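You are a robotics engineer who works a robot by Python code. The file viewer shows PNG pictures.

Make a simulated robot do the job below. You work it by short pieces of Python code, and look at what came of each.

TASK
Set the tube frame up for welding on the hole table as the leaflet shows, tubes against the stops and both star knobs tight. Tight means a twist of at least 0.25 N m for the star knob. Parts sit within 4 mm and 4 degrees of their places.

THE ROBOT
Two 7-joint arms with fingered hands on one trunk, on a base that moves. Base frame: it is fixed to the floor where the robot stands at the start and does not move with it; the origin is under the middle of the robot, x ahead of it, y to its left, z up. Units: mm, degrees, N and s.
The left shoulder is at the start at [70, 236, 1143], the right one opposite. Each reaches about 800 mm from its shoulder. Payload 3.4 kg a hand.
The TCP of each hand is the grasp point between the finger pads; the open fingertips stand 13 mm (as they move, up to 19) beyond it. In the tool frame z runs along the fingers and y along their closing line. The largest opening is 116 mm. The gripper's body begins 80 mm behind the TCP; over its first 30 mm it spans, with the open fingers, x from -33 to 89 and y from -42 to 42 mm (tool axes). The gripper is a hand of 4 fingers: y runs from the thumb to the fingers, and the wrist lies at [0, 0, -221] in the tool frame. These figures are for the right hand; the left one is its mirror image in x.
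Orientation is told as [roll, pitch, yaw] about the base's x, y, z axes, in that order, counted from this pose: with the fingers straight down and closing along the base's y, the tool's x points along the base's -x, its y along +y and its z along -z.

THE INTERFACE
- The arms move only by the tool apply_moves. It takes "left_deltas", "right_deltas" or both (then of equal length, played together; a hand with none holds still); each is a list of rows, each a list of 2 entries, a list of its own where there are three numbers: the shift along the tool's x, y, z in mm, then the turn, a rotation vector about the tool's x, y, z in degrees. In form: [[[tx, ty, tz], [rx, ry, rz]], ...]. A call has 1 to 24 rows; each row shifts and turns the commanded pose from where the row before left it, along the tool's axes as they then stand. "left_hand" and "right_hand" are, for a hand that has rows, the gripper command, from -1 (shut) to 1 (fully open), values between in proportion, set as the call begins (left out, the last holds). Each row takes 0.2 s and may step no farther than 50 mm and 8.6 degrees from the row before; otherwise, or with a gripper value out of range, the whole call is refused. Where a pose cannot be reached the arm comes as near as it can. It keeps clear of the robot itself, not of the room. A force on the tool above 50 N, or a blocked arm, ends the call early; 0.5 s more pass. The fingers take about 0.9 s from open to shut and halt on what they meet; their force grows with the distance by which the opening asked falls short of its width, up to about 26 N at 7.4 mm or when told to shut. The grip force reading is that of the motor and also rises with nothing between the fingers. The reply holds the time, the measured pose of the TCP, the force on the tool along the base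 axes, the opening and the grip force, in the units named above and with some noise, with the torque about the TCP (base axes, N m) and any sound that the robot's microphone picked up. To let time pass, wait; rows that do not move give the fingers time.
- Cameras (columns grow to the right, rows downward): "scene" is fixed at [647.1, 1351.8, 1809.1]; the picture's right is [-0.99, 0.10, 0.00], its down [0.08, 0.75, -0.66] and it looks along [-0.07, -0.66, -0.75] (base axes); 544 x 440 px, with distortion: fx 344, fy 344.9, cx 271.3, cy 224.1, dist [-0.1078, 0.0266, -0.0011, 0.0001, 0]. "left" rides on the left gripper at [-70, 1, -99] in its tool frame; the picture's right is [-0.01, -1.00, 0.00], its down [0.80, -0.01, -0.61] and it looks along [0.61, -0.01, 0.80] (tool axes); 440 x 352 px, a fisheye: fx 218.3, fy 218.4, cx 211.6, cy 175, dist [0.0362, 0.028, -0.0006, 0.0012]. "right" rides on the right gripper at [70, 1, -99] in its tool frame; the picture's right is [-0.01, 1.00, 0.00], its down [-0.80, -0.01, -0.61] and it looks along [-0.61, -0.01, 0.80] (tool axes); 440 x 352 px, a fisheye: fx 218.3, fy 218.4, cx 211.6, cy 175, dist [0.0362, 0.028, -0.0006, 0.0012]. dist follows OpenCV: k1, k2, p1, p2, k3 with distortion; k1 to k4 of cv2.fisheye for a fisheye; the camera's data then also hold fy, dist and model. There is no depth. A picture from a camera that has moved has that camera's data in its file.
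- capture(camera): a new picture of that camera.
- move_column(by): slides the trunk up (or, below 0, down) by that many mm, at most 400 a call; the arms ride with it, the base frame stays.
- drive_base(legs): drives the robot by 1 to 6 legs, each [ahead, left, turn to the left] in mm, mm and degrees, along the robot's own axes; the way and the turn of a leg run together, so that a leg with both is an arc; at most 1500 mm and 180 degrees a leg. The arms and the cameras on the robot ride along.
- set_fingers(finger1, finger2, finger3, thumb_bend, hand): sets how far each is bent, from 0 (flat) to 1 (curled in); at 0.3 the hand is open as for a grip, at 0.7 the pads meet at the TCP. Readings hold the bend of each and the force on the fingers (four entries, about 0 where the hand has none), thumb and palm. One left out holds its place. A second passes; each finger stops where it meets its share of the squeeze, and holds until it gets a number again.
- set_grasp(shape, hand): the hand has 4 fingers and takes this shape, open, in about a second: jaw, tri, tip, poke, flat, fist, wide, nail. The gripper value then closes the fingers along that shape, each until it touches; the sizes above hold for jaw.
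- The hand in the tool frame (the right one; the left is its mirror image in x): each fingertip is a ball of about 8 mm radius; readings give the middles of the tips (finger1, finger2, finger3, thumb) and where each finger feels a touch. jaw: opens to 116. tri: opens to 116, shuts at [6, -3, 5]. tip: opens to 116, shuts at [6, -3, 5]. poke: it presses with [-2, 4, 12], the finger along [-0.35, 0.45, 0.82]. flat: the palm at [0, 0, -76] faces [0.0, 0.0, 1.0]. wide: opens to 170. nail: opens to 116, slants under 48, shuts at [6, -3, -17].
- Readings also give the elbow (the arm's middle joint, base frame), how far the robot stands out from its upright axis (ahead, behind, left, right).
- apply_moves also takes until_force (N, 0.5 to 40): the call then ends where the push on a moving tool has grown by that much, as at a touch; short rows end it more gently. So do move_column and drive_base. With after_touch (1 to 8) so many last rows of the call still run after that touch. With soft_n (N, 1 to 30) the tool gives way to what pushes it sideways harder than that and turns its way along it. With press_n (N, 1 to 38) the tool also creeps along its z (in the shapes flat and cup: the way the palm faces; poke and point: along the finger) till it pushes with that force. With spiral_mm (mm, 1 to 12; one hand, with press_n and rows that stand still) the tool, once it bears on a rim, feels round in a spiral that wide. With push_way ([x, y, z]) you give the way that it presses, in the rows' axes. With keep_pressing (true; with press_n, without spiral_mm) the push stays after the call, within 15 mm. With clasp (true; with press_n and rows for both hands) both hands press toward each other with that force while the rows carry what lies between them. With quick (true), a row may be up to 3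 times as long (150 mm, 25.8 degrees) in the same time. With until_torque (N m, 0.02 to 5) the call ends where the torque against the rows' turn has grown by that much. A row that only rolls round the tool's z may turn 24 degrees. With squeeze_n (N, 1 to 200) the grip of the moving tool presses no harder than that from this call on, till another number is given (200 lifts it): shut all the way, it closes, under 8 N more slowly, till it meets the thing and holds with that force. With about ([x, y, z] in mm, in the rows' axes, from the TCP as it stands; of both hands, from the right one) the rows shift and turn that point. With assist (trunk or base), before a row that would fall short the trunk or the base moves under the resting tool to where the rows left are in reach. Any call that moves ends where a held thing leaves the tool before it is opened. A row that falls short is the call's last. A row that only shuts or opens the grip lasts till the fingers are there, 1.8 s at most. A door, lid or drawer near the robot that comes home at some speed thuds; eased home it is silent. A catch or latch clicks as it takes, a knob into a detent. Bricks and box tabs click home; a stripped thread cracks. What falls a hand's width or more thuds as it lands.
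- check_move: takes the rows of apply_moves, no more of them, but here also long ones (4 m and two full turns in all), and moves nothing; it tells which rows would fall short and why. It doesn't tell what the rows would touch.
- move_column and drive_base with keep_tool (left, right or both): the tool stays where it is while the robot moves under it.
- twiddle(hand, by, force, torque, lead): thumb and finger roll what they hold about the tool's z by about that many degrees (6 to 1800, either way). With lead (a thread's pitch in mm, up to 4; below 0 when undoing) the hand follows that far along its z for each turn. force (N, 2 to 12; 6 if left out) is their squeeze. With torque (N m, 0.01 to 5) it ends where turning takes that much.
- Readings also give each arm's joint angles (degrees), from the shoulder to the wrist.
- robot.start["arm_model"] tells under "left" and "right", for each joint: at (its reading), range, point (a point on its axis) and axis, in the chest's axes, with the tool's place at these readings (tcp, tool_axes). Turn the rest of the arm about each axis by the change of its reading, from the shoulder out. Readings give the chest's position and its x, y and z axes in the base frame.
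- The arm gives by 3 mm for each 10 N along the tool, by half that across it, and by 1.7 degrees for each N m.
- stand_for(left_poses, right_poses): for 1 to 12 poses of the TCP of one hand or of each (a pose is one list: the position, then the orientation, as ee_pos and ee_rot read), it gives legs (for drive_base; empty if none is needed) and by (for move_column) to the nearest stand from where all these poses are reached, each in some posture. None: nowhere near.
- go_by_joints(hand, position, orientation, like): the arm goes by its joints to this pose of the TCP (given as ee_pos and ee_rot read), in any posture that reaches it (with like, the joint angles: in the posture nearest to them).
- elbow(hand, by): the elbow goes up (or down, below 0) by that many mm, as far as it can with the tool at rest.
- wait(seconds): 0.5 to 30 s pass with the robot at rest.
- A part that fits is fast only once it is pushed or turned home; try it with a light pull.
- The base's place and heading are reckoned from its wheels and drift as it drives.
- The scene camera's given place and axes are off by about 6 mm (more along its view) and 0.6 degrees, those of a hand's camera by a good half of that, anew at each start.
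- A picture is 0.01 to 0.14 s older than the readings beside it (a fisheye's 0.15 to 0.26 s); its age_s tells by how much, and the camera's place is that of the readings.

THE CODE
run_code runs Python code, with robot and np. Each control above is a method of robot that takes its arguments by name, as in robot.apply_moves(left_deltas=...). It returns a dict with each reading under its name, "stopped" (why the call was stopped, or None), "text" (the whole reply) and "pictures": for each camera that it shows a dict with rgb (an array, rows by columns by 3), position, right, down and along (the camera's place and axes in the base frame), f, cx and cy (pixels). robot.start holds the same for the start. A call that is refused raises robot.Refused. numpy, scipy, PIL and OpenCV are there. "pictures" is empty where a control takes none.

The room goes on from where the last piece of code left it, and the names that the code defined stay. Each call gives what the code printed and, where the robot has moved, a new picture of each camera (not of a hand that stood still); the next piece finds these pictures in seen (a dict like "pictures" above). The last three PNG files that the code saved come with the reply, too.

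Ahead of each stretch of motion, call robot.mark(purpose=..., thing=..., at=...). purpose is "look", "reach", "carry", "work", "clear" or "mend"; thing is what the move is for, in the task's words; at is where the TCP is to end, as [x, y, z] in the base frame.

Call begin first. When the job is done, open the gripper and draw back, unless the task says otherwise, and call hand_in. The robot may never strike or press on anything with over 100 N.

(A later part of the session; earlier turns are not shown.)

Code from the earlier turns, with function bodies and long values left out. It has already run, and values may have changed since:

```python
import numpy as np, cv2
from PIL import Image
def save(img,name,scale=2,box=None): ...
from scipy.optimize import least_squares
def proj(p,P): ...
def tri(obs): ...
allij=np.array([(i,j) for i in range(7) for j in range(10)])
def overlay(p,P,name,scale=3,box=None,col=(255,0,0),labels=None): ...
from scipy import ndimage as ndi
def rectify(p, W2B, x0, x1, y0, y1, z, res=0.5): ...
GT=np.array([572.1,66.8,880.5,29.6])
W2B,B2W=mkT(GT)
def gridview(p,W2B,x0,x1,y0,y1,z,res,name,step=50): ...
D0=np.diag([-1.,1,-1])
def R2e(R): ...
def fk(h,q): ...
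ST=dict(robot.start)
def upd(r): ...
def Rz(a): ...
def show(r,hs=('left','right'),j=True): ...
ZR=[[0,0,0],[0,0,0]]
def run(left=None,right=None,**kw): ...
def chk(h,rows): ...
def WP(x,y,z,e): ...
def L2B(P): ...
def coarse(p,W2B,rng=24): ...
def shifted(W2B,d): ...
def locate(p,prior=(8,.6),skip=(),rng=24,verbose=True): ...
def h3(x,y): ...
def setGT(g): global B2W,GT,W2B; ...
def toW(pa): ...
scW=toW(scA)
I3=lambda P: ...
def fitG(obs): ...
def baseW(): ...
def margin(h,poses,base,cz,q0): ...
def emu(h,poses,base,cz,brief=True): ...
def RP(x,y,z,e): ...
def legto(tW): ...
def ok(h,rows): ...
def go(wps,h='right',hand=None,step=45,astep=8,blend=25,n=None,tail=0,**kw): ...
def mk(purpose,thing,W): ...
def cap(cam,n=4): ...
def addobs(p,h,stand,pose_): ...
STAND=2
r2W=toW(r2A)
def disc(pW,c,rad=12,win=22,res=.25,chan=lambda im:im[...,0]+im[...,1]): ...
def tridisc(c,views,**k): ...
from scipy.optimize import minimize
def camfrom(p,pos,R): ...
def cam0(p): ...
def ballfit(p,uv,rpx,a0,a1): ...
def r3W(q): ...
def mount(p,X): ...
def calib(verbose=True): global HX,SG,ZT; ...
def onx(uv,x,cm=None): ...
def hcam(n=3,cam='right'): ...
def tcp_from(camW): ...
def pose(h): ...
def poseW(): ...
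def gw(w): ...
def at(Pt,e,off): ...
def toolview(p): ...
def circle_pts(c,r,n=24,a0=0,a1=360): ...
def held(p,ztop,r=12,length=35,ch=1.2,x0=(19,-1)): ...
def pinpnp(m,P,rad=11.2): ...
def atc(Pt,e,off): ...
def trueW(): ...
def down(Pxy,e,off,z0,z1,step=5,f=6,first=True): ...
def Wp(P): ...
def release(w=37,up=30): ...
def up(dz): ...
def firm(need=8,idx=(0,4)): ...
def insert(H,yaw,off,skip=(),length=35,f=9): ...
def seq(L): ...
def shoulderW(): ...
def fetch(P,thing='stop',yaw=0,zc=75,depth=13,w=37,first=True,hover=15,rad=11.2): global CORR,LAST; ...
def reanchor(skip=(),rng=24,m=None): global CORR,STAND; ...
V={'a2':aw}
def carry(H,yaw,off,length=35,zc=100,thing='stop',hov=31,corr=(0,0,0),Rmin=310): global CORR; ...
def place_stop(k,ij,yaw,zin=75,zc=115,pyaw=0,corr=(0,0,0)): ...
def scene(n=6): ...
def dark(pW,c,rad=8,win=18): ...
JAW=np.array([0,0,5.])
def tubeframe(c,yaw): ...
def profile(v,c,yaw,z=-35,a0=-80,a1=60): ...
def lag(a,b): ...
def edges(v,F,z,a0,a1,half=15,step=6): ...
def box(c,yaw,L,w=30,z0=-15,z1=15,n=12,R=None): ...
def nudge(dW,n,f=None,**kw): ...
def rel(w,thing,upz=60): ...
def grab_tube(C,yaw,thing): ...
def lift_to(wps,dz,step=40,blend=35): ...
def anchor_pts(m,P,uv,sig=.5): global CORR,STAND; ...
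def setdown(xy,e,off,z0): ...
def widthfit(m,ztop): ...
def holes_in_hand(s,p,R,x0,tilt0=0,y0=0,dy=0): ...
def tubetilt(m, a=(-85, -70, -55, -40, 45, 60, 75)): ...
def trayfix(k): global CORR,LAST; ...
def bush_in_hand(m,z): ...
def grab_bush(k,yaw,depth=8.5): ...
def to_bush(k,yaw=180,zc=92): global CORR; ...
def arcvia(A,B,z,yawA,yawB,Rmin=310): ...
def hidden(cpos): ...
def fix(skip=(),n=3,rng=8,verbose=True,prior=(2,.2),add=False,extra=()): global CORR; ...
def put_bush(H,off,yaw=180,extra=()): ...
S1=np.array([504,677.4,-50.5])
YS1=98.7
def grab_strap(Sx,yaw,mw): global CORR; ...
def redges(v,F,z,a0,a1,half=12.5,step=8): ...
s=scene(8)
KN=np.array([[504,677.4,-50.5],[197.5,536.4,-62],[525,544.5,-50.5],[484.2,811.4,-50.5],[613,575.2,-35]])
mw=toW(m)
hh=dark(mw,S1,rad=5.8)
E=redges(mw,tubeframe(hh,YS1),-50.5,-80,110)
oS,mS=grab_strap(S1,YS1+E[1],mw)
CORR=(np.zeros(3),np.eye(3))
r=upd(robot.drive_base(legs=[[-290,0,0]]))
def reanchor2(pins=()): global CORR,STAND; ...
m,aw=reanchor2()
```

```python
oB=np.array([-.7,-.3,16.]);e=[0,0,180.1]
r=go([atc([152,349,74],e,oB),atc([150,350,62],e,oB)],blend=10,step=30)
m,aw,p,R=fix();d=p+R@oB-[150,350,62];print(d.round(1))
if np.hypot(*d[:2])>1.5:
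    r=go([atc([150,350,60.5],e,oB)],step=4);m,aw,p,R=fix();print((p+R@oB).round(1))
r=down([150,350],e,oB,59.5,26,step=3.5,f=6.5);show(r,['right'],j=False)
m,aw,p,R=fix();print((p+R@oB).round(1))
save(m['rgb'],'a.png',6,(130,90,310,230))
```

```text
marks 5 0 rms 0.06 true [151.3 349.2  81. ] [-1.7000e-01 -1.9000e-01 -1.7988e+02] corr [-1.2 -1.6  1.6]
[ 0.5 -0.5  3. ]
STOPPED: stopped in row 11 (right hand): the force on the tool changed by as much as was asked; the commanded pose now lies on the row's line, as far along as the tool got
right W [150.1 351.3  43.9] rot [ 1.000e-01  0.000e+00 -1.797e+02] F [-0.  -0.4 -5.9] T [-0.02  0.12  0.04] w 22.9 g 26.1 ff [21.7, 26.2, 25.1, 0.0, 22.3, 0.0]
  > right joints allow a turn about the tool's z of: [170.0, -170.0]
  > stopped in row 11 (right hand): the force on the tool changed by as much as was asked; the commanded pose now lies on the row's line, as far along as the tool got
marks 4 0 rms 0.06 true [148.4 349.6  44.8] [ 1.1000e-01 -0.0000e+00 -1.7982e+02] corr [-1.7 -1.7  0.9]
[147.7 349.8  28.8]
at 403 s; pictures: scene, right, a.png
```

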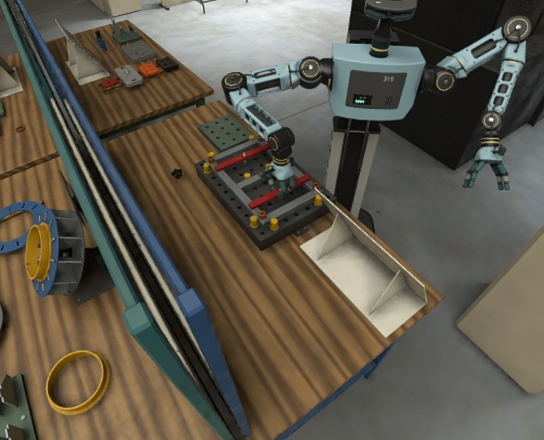

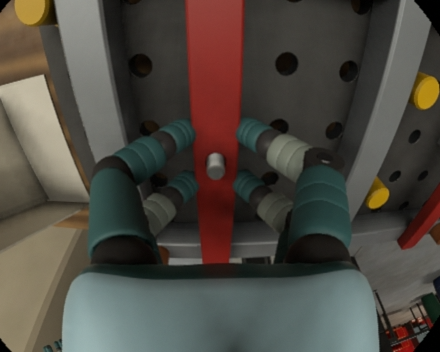

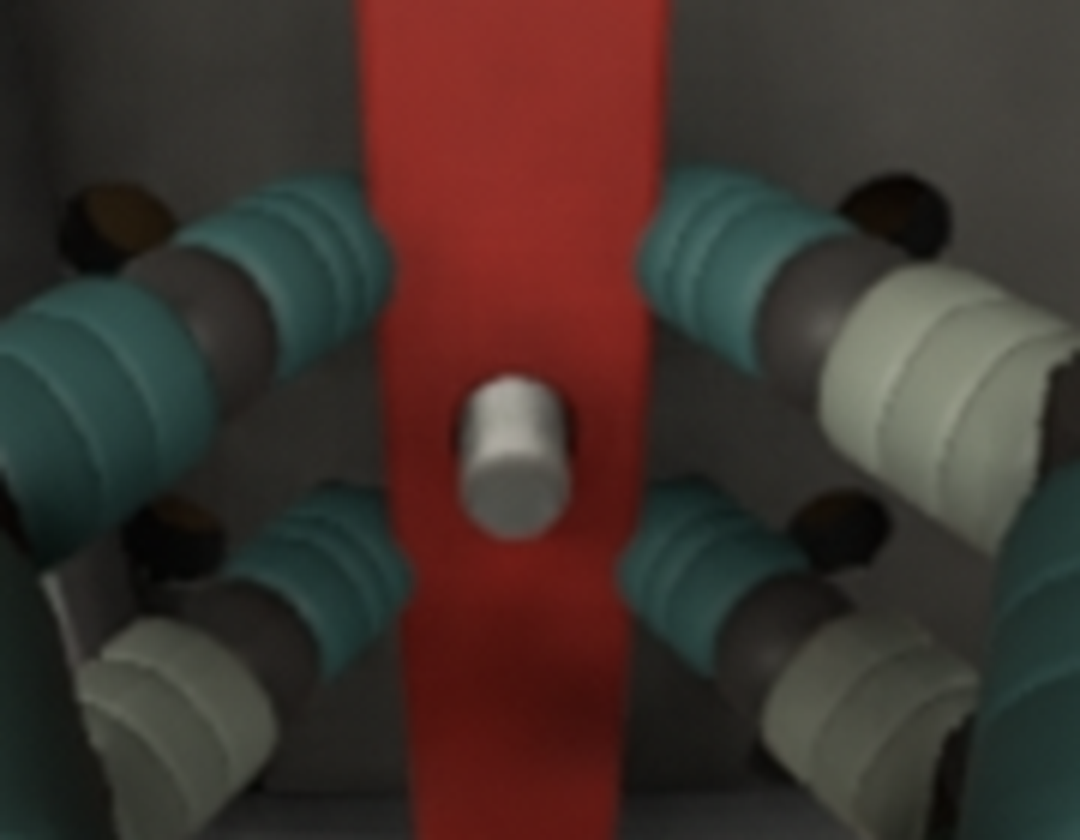

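```python
def bright(v,k=2.2): 
    o=dict(v);o['rgb']=np.clip(v['rgb']*k,0,255).astype(np.uint8);return o
K1=np.array([394.8,-60.1,-34.5]);K2=np.array([613,575.2,-34.5])
ims=[]
for v,c in((V['C0'],K1),(r2W,K1),(V['B3'],K2),(V['B2'],K2)):
    gridview(bright(v,1.6 if c is K1 else 3),I3,c[0]-45,c[0]+45,c[1]-45,c[1]+45,c[2],.25,'t.png',step=10);ims.append(np.array(Image.open('t.png'))[:358,:358])
Image.fromarray(np.hstack(ims)).save('a.png')
s=scene(8);p,R=trueW()
q=ST['right_joint angles'];x,Rx,pts,axs=fk('right',q);b=baseW();Rb=Rz(b[2]);a6=Rb@axs[5];w=p+R@[0,0,-221];f_=np.cross(a6,[0,0,1])
P=[w]+[w+a6*k+45*(np.cos(t)*f_+np.sin(t)*np.array([0,0,1])) for k in(-45,45) for t in np.linspace(0,2*np.pi,24)]
P+=[p+R@np.array([x,y,z]) for x,y,z in[(-33,42,-80),(-33,-42,-80),(33,-42,-80),(-50,0,-80),(-50,0,-120),(89,0,-99)]]
overlay(s,np.array(P),'b.png',12,(245,115,325,205));print(a6.round(2))
save(V['C0']['rgb'],'c.png',8,(10,35,90,105))
```

```text
[-1.   -0.04 -0.  ]
at 403 s; pictures: a.png, b.png, c.png
```

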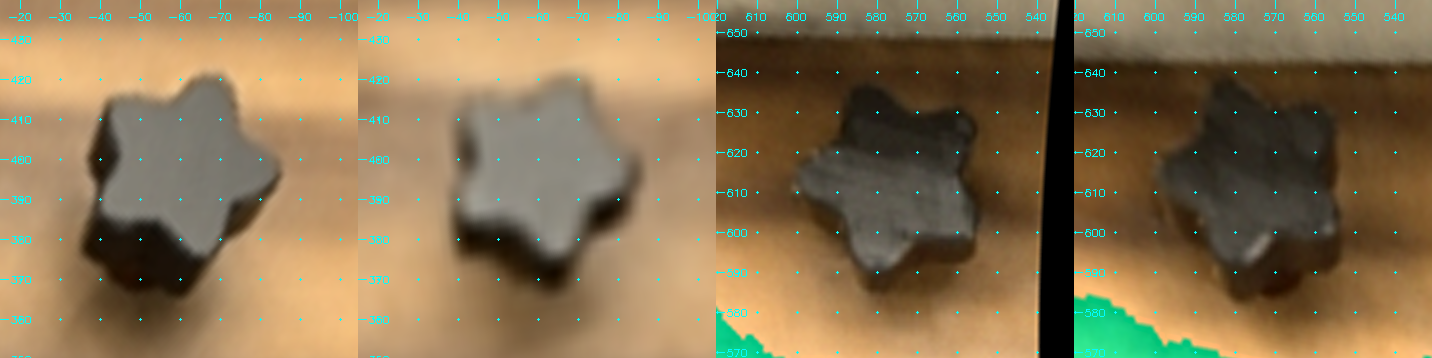

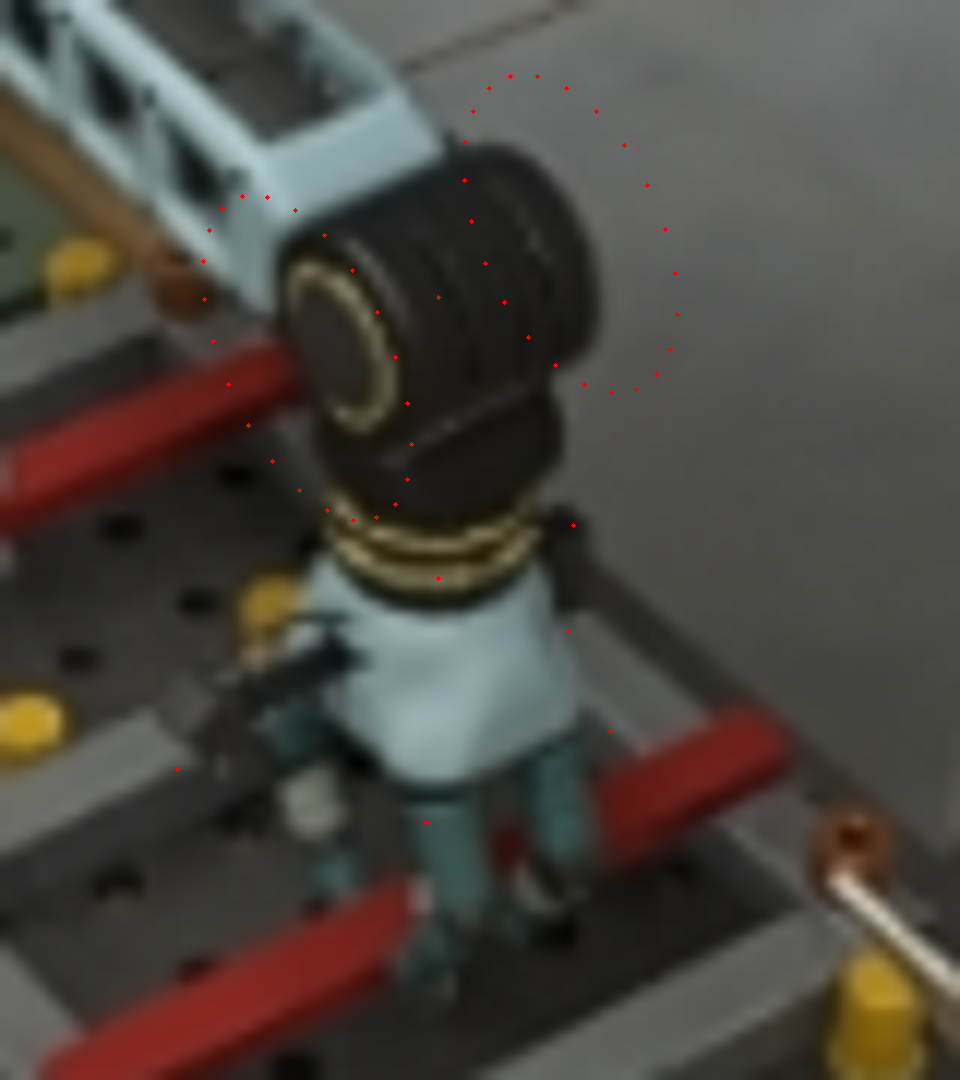

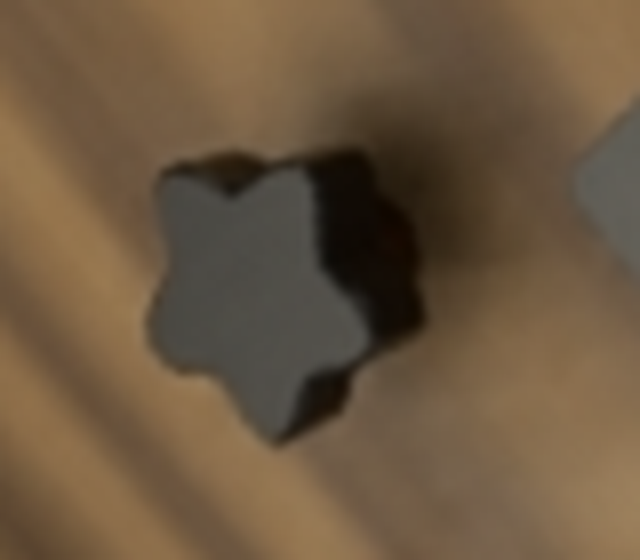

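```python
def star_pts(c,phi,r0=20,a=3.8,n=60):
    t=np.linspace(0,2*np.pi,n,endpoint=False);r=r0+a*np.cos(5*(t-np.radians(phi)));return np.c_[c[0]+r*np.cos(t),c[1]+r*np.sin(t),np.full(n,c[2])]
def starfit(v,c,phis=None,rng=6,free=False,mask=None):
    g=ndi.gaussian_filter(np.log(v['rgb'].astype(float)+12),(.4,.4,0))
    def sc(q):
        r0,a=(q[3],q[4]) if len(q)>3 else (20,3.8)
        P=star_pts([q[0],q[1],c[2]],q[2],r0,a,80);T_=np.roll(P,-1,0)-np.roll(P,1,0);N=np.c_[T_[:,1],-T_[:,0],np.zeros(80)];N/=np.linalg.norm(N,axis=1)[:,None]
        f=lambda X:(lambda u:np.stack([ndi.map_coordinates(g[...,k],[u[:,1],u[:,0]],order=1) for k in range(3)],1))(proj(v,X))
        d=np.linalg.norm(f(P+.9*N)-f(P-.9*N),axis=1);return -np.mean(np.sqrt(np.minimum(d,.8)))
    phis=np.arange(0,72,8) if phis is None else phis
    b=min((sc((c[0]+x,c[1]+y,ph)),c[0]+x,c[1]+y,ph) for x in np.arange(-rng,rng+.1,1.5) for y in np.arange(-rng,rng+.1,1.5) for ph in phis)
    q0=np.array(list(b[1:])+([20,3.8] if free else []));n=len(q0)
    q=minimize(sc,q0,method='Nelder-Mead',options=dict(xatol=.03,initial_simplex=np.vstack([q0,q0+np.diag([.7,.7,3,.5,.5][:n])]))).x
    return q
obs=[]
for v in(V['C0'],r2W,scW,V['hov3']):
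    q=starfit(v,K1,free=v is V['C0']);print(q.round(1));obs.append((v,proj(v,[q[0],q[1],K1[2]])[0]))
print(tri(obs[:3]))
obs=[]
for v in(V['B1'],V['B2'],V['B3'],V['hov1']):
    if v is V['hov1']:continue
    q=starfit(v,K2);print(q.round(1));obs.append((v,proj(v,[q[0],q[1],K2[2]])[0]))
print(tri(obs))
P=star_pts([0,0,0],0,n=720)[:,:2]
for x in(19,-19):
    ys=np.arange(35,0,-.05);d=np.array([np.min(np.hypot(P[:,0]-x,P[:,1]-y)) for y in ys]);k=np.argmax(d<8);y=ys[k];c=P[np.argmin(np.hypot(P[:,0]-x,P[:,1]-y))];print(x,y.round(1),'normal',((np.array([x,y])-c)/8).round(2))
b=tuple(baseW())
for cz in(1233,1183): print(cz,emu('right',seq([(200,250,95,185),(395,-60,40,196),(395,-60,-37,196),(395,-60,95,196),(150,100,110,284),(150,100,75,284),(150,100,70,140),(150,100,70,-4)]),b,cz))
```

```text
[399.6 -60.5  48.3  20.    3.7]
[399.3 -61.3  48.3]
[395.5 -58.4  47.6]
[393.9 -65.7  27.3]
(array([397.11622107, -59.66613063, -33.05049611]), [array([ 0.6, -0.5]), array([ 0.7, -0.4]), array([-0.6, -0.3])])
[615.6 576.5  19. ]
[614.7 575.   21.4]
[614.  575.5  20.8]
(array([612.80816011, 574.98522911, -31.53820655]), [array([ 0.5, -0.2]), array([-0.2,  0.4]), array([-0.3, -0.3])])
19 20.2 normal [0.96 0.3 ]
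-19 23.5 normal [-0.31  0.95]
1233 every row is in reach
1183 every row is in reach
at 403 s; pictures: scene
```

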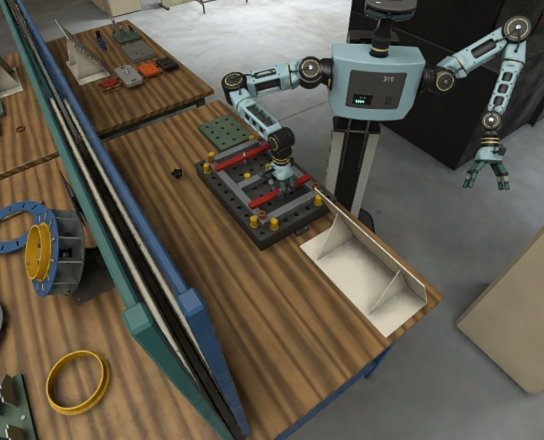

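```python
def contacts(phi,dx=0,rb=7.6):
    P=star_pts([dx,0,0],phi,n=720)[:,:2];out=[]
    for x,sg in((19,1),(-19,1),(-19,-1),(19,-1)):
        ys=sg*np.arange(35,0,-.1);d=np.min(np.hypot(P[None,:,0]-x,P[None,:,1]-ys[:,None]),1);k=np.argmax(d<rb);y=ys[k];c=P[np.argmin(np.hypot(P[:,0]-x,P[:,1]-y))];n=(np.array([x,y])-c)/rb
        out.append((round(float(y),1),int(round(np.degrees(np.arctan2(n[0],n[1]*sg))))))
    return out
for phi in range(0,37,3): print(phi,contacts(phi))
for dx in(-1,-2,-3,1,2):print('dx',dx,contacts(0,dx))
```

```text
0 [(18.6, 77), (23.0, -20), (-23.0, -20), (-18.6, 77)]
3 [(15.2, 21), (22.4, -17), (-23.6, -21), (-21.1, 69)]
6 [(15.9, 19), (21.8, -16), (-24.1, -23), (-22.7, 63)]
9 [(16.6, 16), (21.1, -15), (-24.5, -26), (-23.7, 57)]
12 [(17.4, 15), (20.3, -13), (-24.8, -31), (-24.4, 50)]
15 [(18.1, 15), (19.6, -14), (-24.9, -35), (-24.8, 44)]
18 [(18.9, 14), (18.9, -14), (-24.9, -40), (-24.9, 40)]
21 [(19.6, 14), (18.1, -15), (-24.8, -44), (-24.9, 35)]
24 [(20.3, 13), (17.4, -15), (-24.4, -50), (-24.8, 31)]
27 [(21.1, 15), (16.6, -16), (-23.7, -57), (-24.5, 26)]
30 [(21.8, 16), (15.9, -19), (-22.7, -63), (-24.1, 23)]
33 [(22.4, 17), (15.2, -21), (-21.1, -69), (-23.6, 21)]
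36 [(23.0, 20), (18.6, -77), (-18.6, -77), (-23.0, 20)]
dx -1 [(14.1, 24), (23.3, -15), (-23.3, -15), (-14.1, 24)]
dx -2 [(13.6, 26), (23.6, -11), (-23.6, -11), (-13.6, 26)]
dx -3 [(13.1, 27), (23.7, -7), (-23.7, -7), (-13.1, 27)]
dx 1 [(21.8, 68), (22.7, -22), (-22.7, -22), (-21.8, 68)]
dx 2 [(23.8, 60), (22.2, -28), (-22.2, -28), (-23.8, 60)]
at 403 s; pictures: none, as the robot has not moved
```

```python
rel(44,'strap',45)
K1=np.array([397.1,-59.7,-32.3]);mk('reach','star knob',K1+[0,0,-2]);CORR=(np.array([0,-1.,1]),np.eye(3))
r=go([up(45),atc(K1+[-15,25,115],[0,0,174],JAW),atc(K1+[0,0,45],[0,0,174],JAW)],blend=40);show(r,['right']);print(ST['chest position'])
m,aw,p,R=fix();q=starfit(aw,K1,free=True);print(q.round(1));V['hovK1']=aw
overlay(bright(aw,1.5),star_pts([q[0],q[1],K1[2]],q[2],q[3],q[4]),'a.png',7,(150,60,290,190))
s=scene(8);gridview(s,I3,-30,320,-30,480,44.5,.42,'b.png',step=25)
```

```text
right W [397.2 -59.6  20.2] rot [  0.2  -0.  174.1] F [-0.3  0.7  0.4] T [0.04 0.02 0.01] w 43.5 g 0.0 ff [0.0, 0.0, 0.0, 0.0, 0.1, 0.1]
   q [44.6, 90.9, -81.0, 37.0, -59.2, 69.6, -93.3] elbow [116.  13. 334.]
  > right joints allow a turn about the tool's z of: [260.0, -70.0]
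[154.7, 139.6, 1230.3]
marks 1 0 rms 0.0 true [395.5 -61.8  22.5] [ 1.7000e-01 -7.0000e-02  1.7412e+02] corr [-1.6 -2.3  2.3]
[397.9 -60.8  49.2  21.    4. ]
at 408 s; pictures: scene, right, a.png, b.png
```

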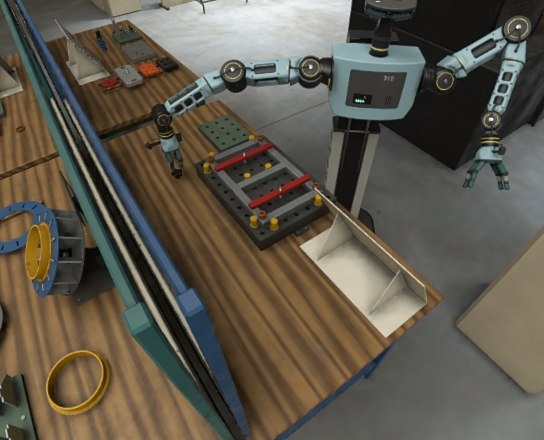

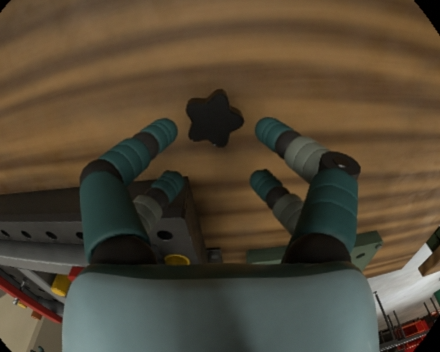

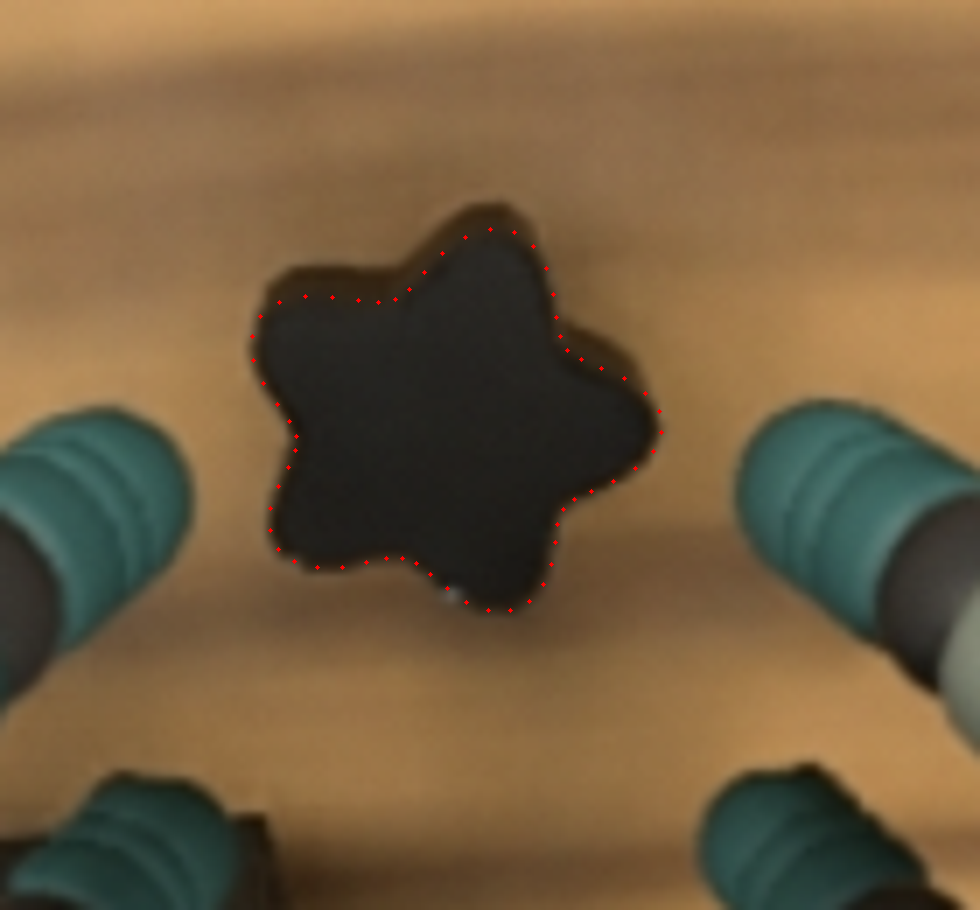

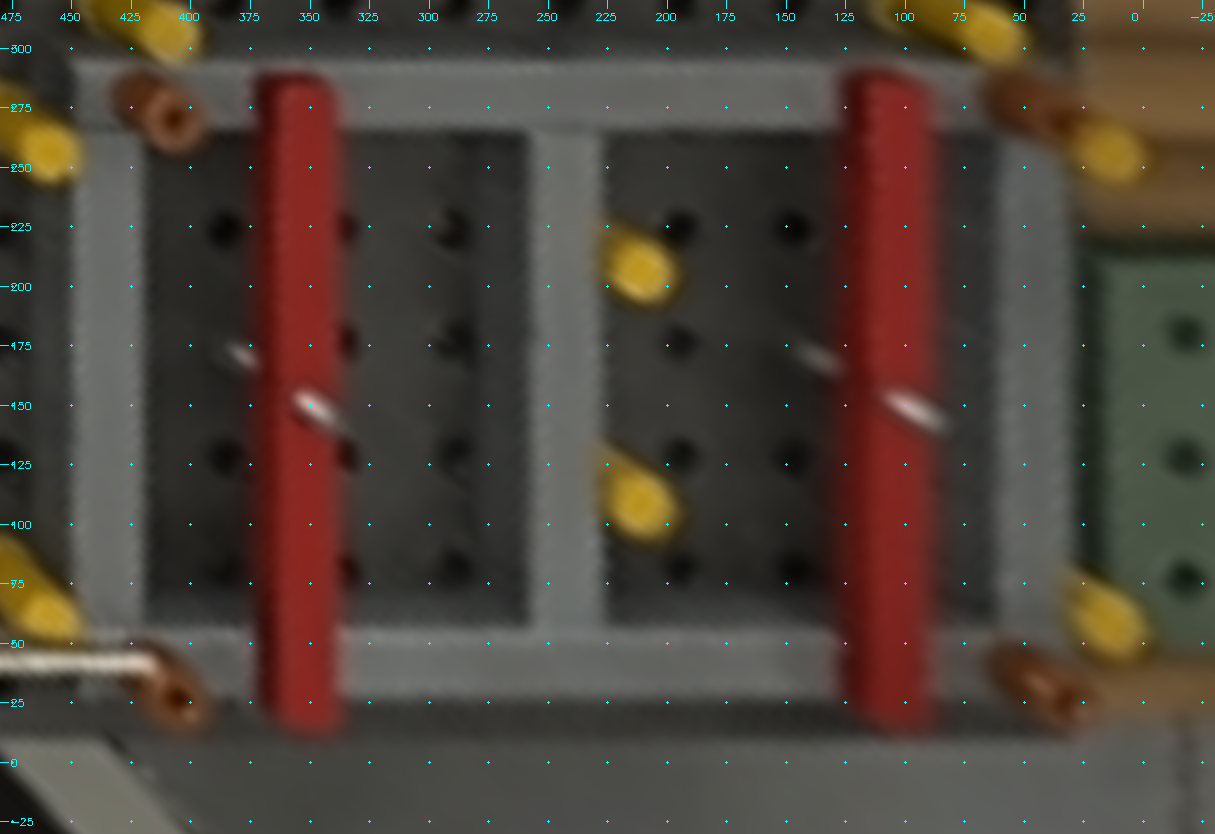

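```python
def star_pts(c,phi,r0=21,a=4,n=60):
    t=np.linspace(0,2*np.pi,n,endpoint=False);r=r0+a*np.cos(5*(t-np.radians(phi)));return np.c_[c[0]+r*np.cos(t),c[1]+r*np.sin(t),np.full(n,c[2])]
Kc=np.array([q[0],q[1],K1[2]]);yw=q[2]-90+216;e=[0,0,yw];print(yw)
r=go([atc(Kc+[0,0,14],e,JAW),atc(Kc+[0,0,-6],e,JAW)],step=16,blend=8,hand=gw(50));show(r,['right'])
r=run(right=[ZR]*4,right_hand=-1,squeeze_n=15);show(r,['right']);print(ST.get('right_touch'),ST['right_fingertips'])
m=hcam(4);p,R=trueW();z=p[2]-Kc[2];print(z)
q=starfit(toolview(m),np.array([0,0,z]),free=True);print(q.round(2))
overlay(bright(toolview(m),2),star_pts([q[0],q[1],z],q[2],q[3],q[4]),'a.png',6,(130,90,310,230))
```

```text
175.1808260559609
right W [398.4 -56.8 -38.6] rot [ -0.4   0.2 175.1] F [-0.   0.7  0.2] T [-0.    0.01 -0.03] w 50.2 g 0.1 ff [0.0, 0.1, 0.1, 0.0, 0.0, 0.1]
   q [41.3, 71.4, -82.9, 6.5, -50.9, 72.1, -107.2] elbow [132.  71. 260.]
  > right joints allow a turn about the tool's z of: [70.0, -10.0]
right W [398.5 -57.  -38.9] rot [ -0.3   0.2 175.1] F [0.4 0.  0.6] T [ 0.03  0.01 -0.05] w 26.8 g 10.4 ff [9.8, 8.4, 8.6, 0.0, 8.8, 0.0]
   q [41.3, 71.5, -83.1, 6.6, -50.8, 72.1, -107.2] elbow [132.  71. 260.]
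  > right joints allow a turn about the tool's z of: [70.0, -10.0]
[[16.2, 16.8, 4.2], [-19.3, 15.1, 4.0], [-14.2, -17.7, 4.3], [15.3, -15.7, 3.8]] [[18.7, 21.5, 4.5], [-18.4, 19.9, 4.1], [-19.0, -20.2, 3.9], [18.6, -18.1, 4.3]]
-4.317707820943355
[-1.44  3.9  22.14 21.41  3.71]
at 411 s; pictures: scene, right, a.png
```

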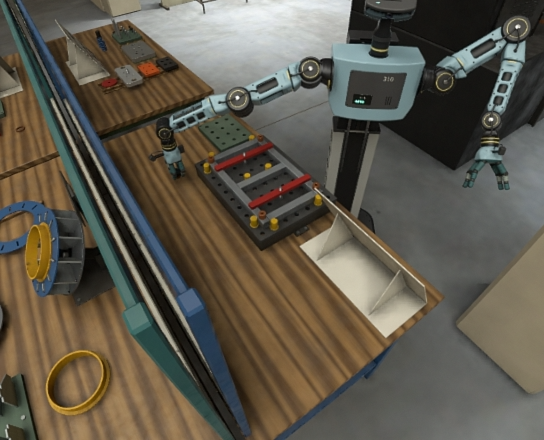

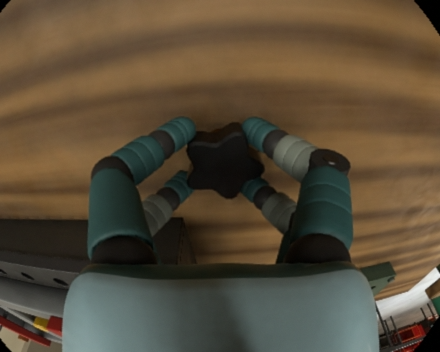

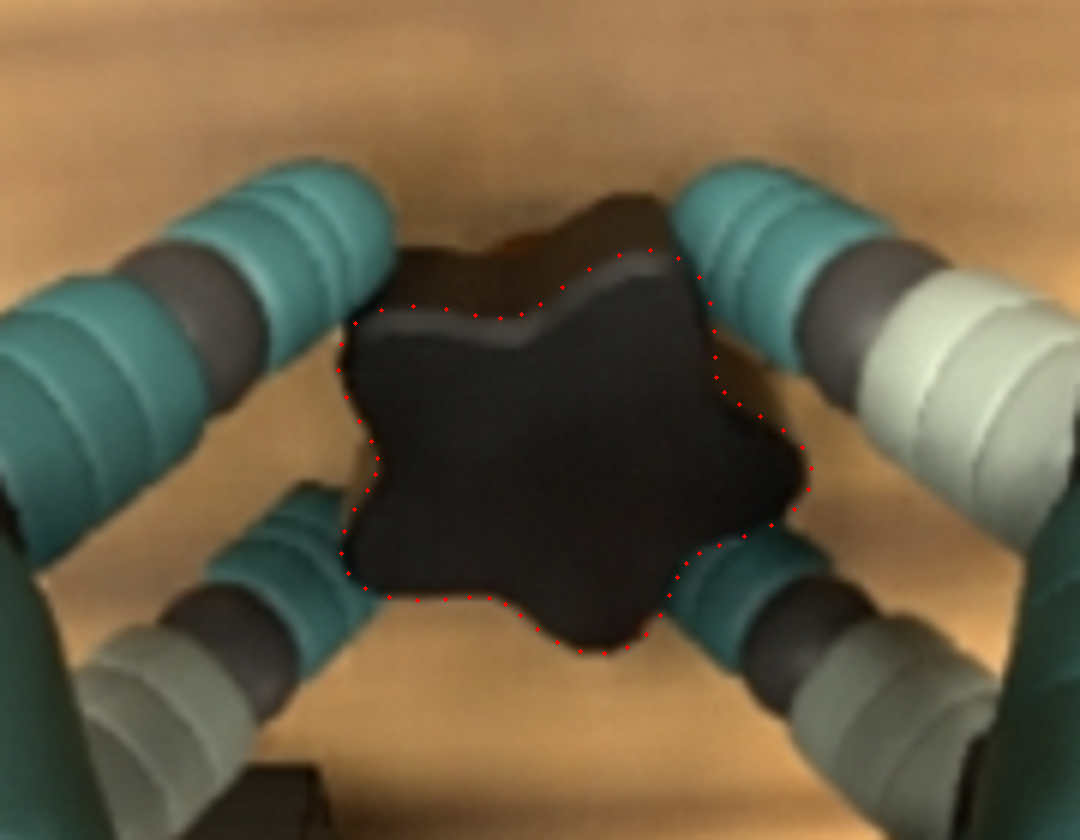

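```python
def touchfit(q0):
    T_=np.array([t[:2] for t in ST['right_touch'] if t is not None])
    def res(q):
        d=T_-q[:2];th=np.arctan2(d[:,1],d[:,0]);r=21+4*np.cos(5*(th-np.radians(q[2])));dr=-20*np.sin(5*(th-np.radians(q[2])))
        return np.r_[(np.hypot(*d.T)-r)/np.sqrt(1+(dr/r)**2),(q[2]-q0[2])*.3]
    f=least_squares(res,q0[:3]);return f.x.round(1),f.fun.round(1)
print(touchfit(q))
oK=np.array([-1.5,3.9,-4.6]);HK=33.;oKb=oK+[0,0,HK];qK=q
mk('carry','star knob',[150,100,85]);CORR=(np.array([-1.5,-2,1.]),np.eye(3));e=[0,0,275]
p,R=pose('right');pw=poseW()[0]
lift_to([WP(300,5,110,[0,0,215]),atc([152,98,80],e,oKb),atc([150,100,66],e,oKb)],100)
m,aw,p,R=fix();q=starfit(toolview(m),oK,phis=[qK[2]],rng=2,free=True);print(q.round(2),touchfit(q),(p+R@oKb).round(1))
overlay(bright(aw,1.5),np.vstack([circle_pts([150,100,56],5,12),circle_pts([150,100,44.5],6,12),np.c_[allij*50.,np.zeros(70)]]),'a.png',3)
```

```text
(array([-0.9,  3.6, 21.3]), array([-0. ,  0.3,  0.1,  0.2, -0.2]))
right W [148.4 100.9  95.6] rot [  0.1   0.2 -85. ] F [ 0.3 -0.5 -0.5] T [-0.03 -0.02  0.  ] w 25.6 g 14.5 ff [12.9, 11.8, 15.9, 0.0, 14.6, 0.0]
   q [56.4, 139.8, -81.6, 136.4, -81.9, 62.3, -138.3] elbow [-57. -75. 454.]
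  > right joints allow a turn about the tool's z of: [320.0, -30.0]
marks 3 0 rms 0.05 true [146.5  99.   95.3] [ 7.000e-02  1.600e-01 -8.491e+01] corr [-1.9 -1.9 -0.3]
[-3.1   3.67 21.25 19.93  3.83] (array([-1.9,  2.9, 21.9]), array([ 0.1, -0.1,  0.1, -0. ,  0.2])) [150.5  97.9  66.9]
at 416 s; pictures: scene, right, a.png
```

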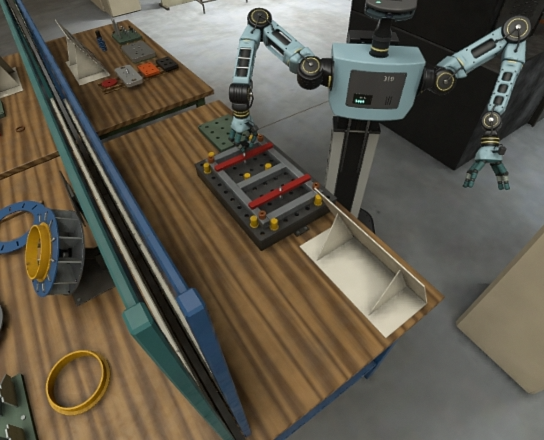

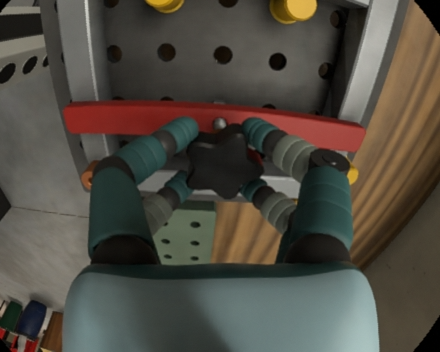

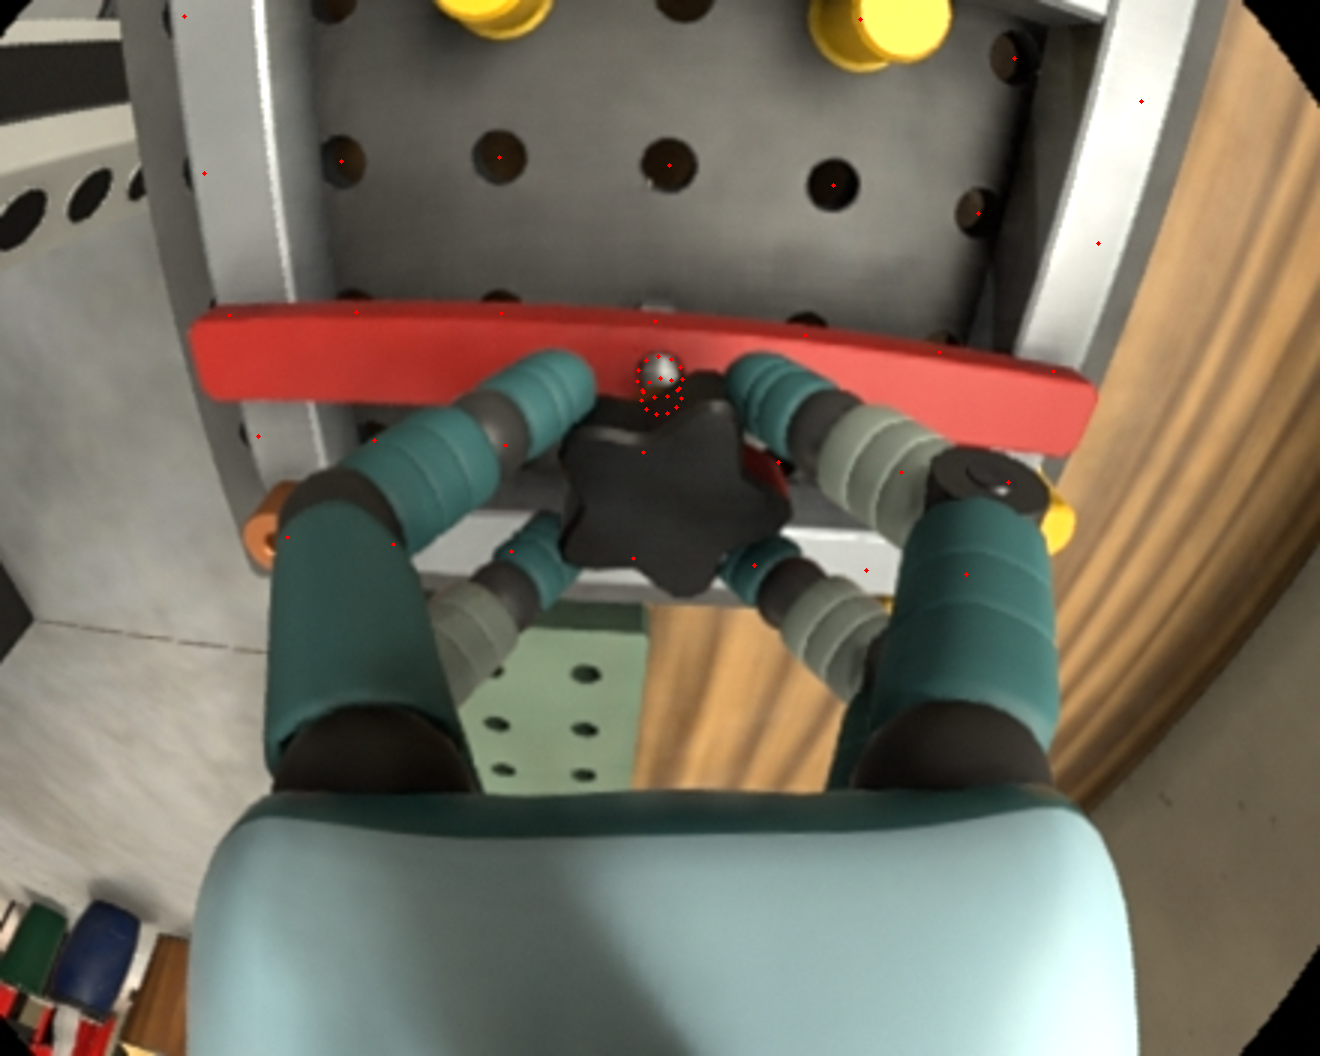

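```python
overlay(bright(toolview(m),2),star_pts([qK[0],qK[1],-4.32],qK[2],qK[3],qK[4]),'a.png',6,(130,90,310,230))
oK=np.array([-1.3,3.6,-4.6]);oKb=oK+[0,0,HK]
r=go([atc([150,100,60],e,oKb)],step=5)
m,aw,p,R=fix();print((p+R@oKb).round(1))
r=down([150,100],e,oKb,59,44,step=1.5,f=3);show(r,['right'],j=False)
m,aw,p,R=fix();print((p+R@oKb).round(1))
overlay(bright(toolview(m),2),star_pts([qK[0],qK[1],-4.32],qK[2],qK[3],qK[4]),'b.png',6,(130,90,310,230))
```

```text
marks 3 0 rms 0.01 true [146.9 101.6  89.4] [ -0.46  -0.17 -84.97] corr [-2.1 -1.7  1.1]
[150.4 100.5  61. ]
STOPPED: stopped in row 9 (right hand): the force on the tool changed by as much as was asked; the commanded pose now lies on the row's line, as far along as the tool got
right W [149.7 102.1  76.7] rot [  0.4  -0.3 -85. ] F [ 0.8 -2.2 -0.4] T [-0.01 -0.03 -0.01] w 25.6 g 15.0 ff [12.9, 12.2, 17.2, 0.0, 14.8, 0.0]
  > right joints allow a turn about the tool's z of: [310.0, -30.0]
  > stopped in row 9 (right hand): the force on the tool changed by as much as was asked; the commanded pose now lies on the row's line, as far along as the tool got
marks 3 0 rms 0.03 true [146.6 100.7  76.1] [  0.34  -0.29 -84.93] corr [-3.2 -1.4 -0.6]
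[150.4  99.6  47.7]
at 419 s; pictures: scene, right, a.png, b.png
```

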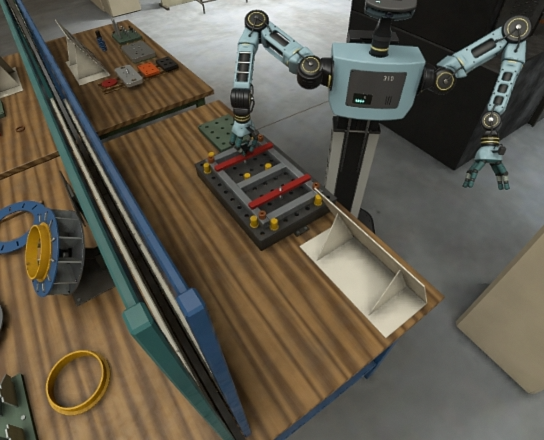

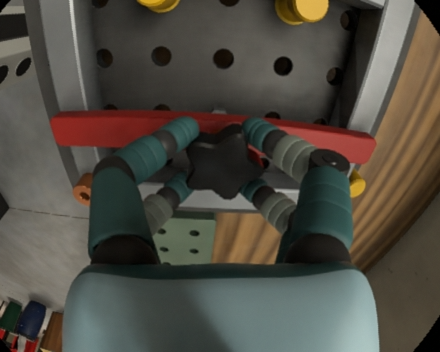

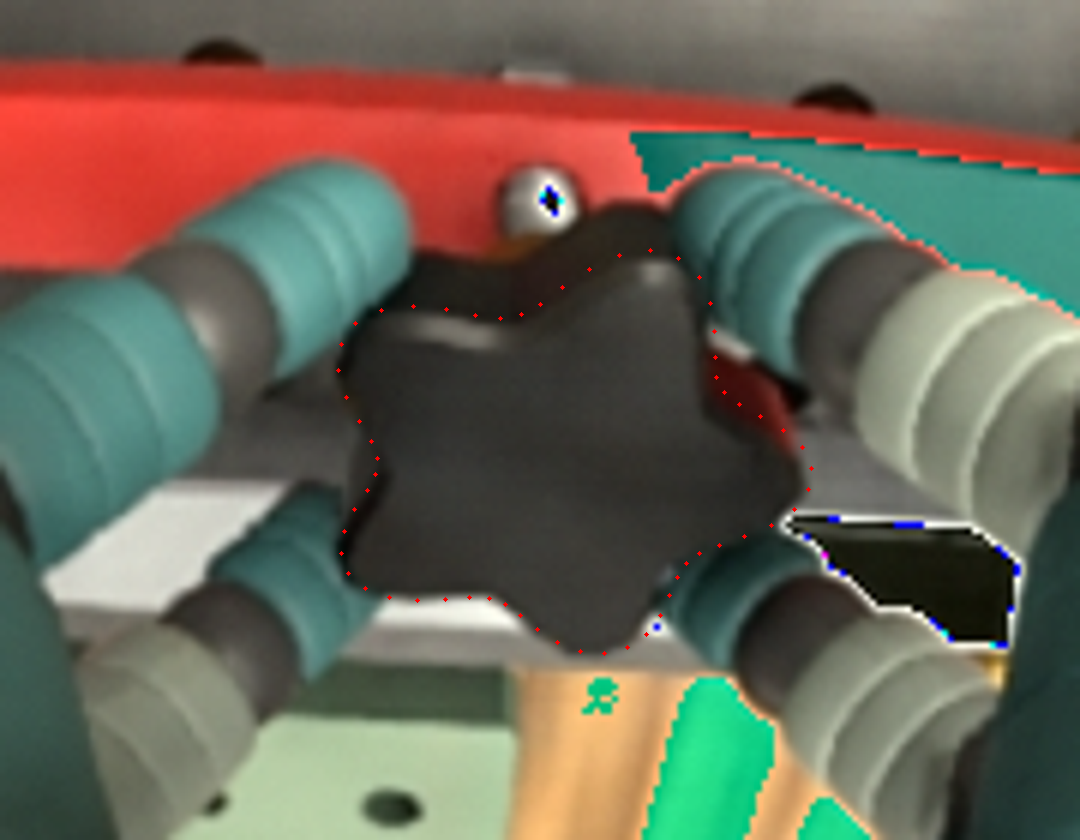

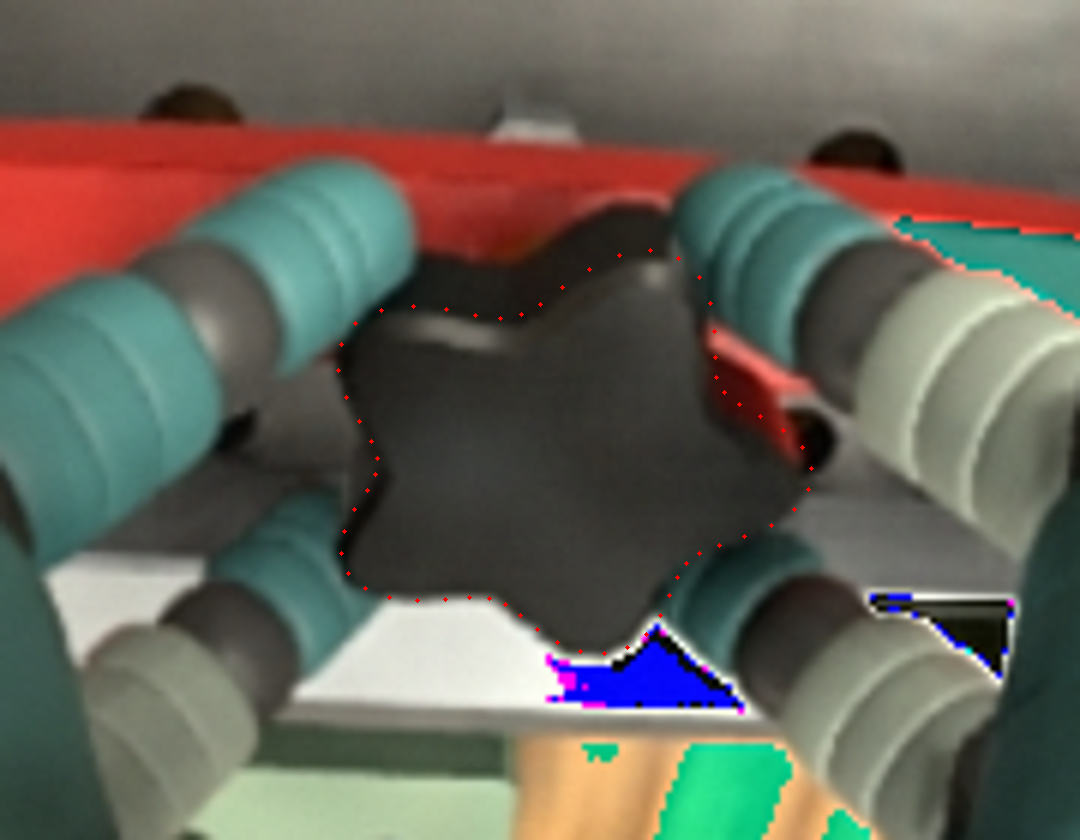

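```python
import inspect
m=hcam(3)
from PIL import Image
Image.fromarray(np.clip(m['rgb'],0,255).astype(np.uint8)).resize((1320,1056),Image.BICUBIC).save('h.png')
print(trueW(),CORR)
```

```text
(array([146.55452976, 100.70340477,  76.09545097]), array([[-0.0883099 ,  0.99607306,  0.00631053],
       [ 0.99607983,  0.0883396 , -0.00459285],
       [-0.00513228,  0.00588019, -0.99996954]])) (array([-3.15601796, -1.40867719, -0.5972335 ]), array([[ 9.99998880e-01, -1.07717814e-03,  1.03923951e-03],
       [ 1.07758542e-03,  9.99999343e-01, -3.91422337e-04],
       [-1.03881720e-03,  3.92541767e-04,  9.99999383e-01]]))
at 419 s; pictures: h.png
```

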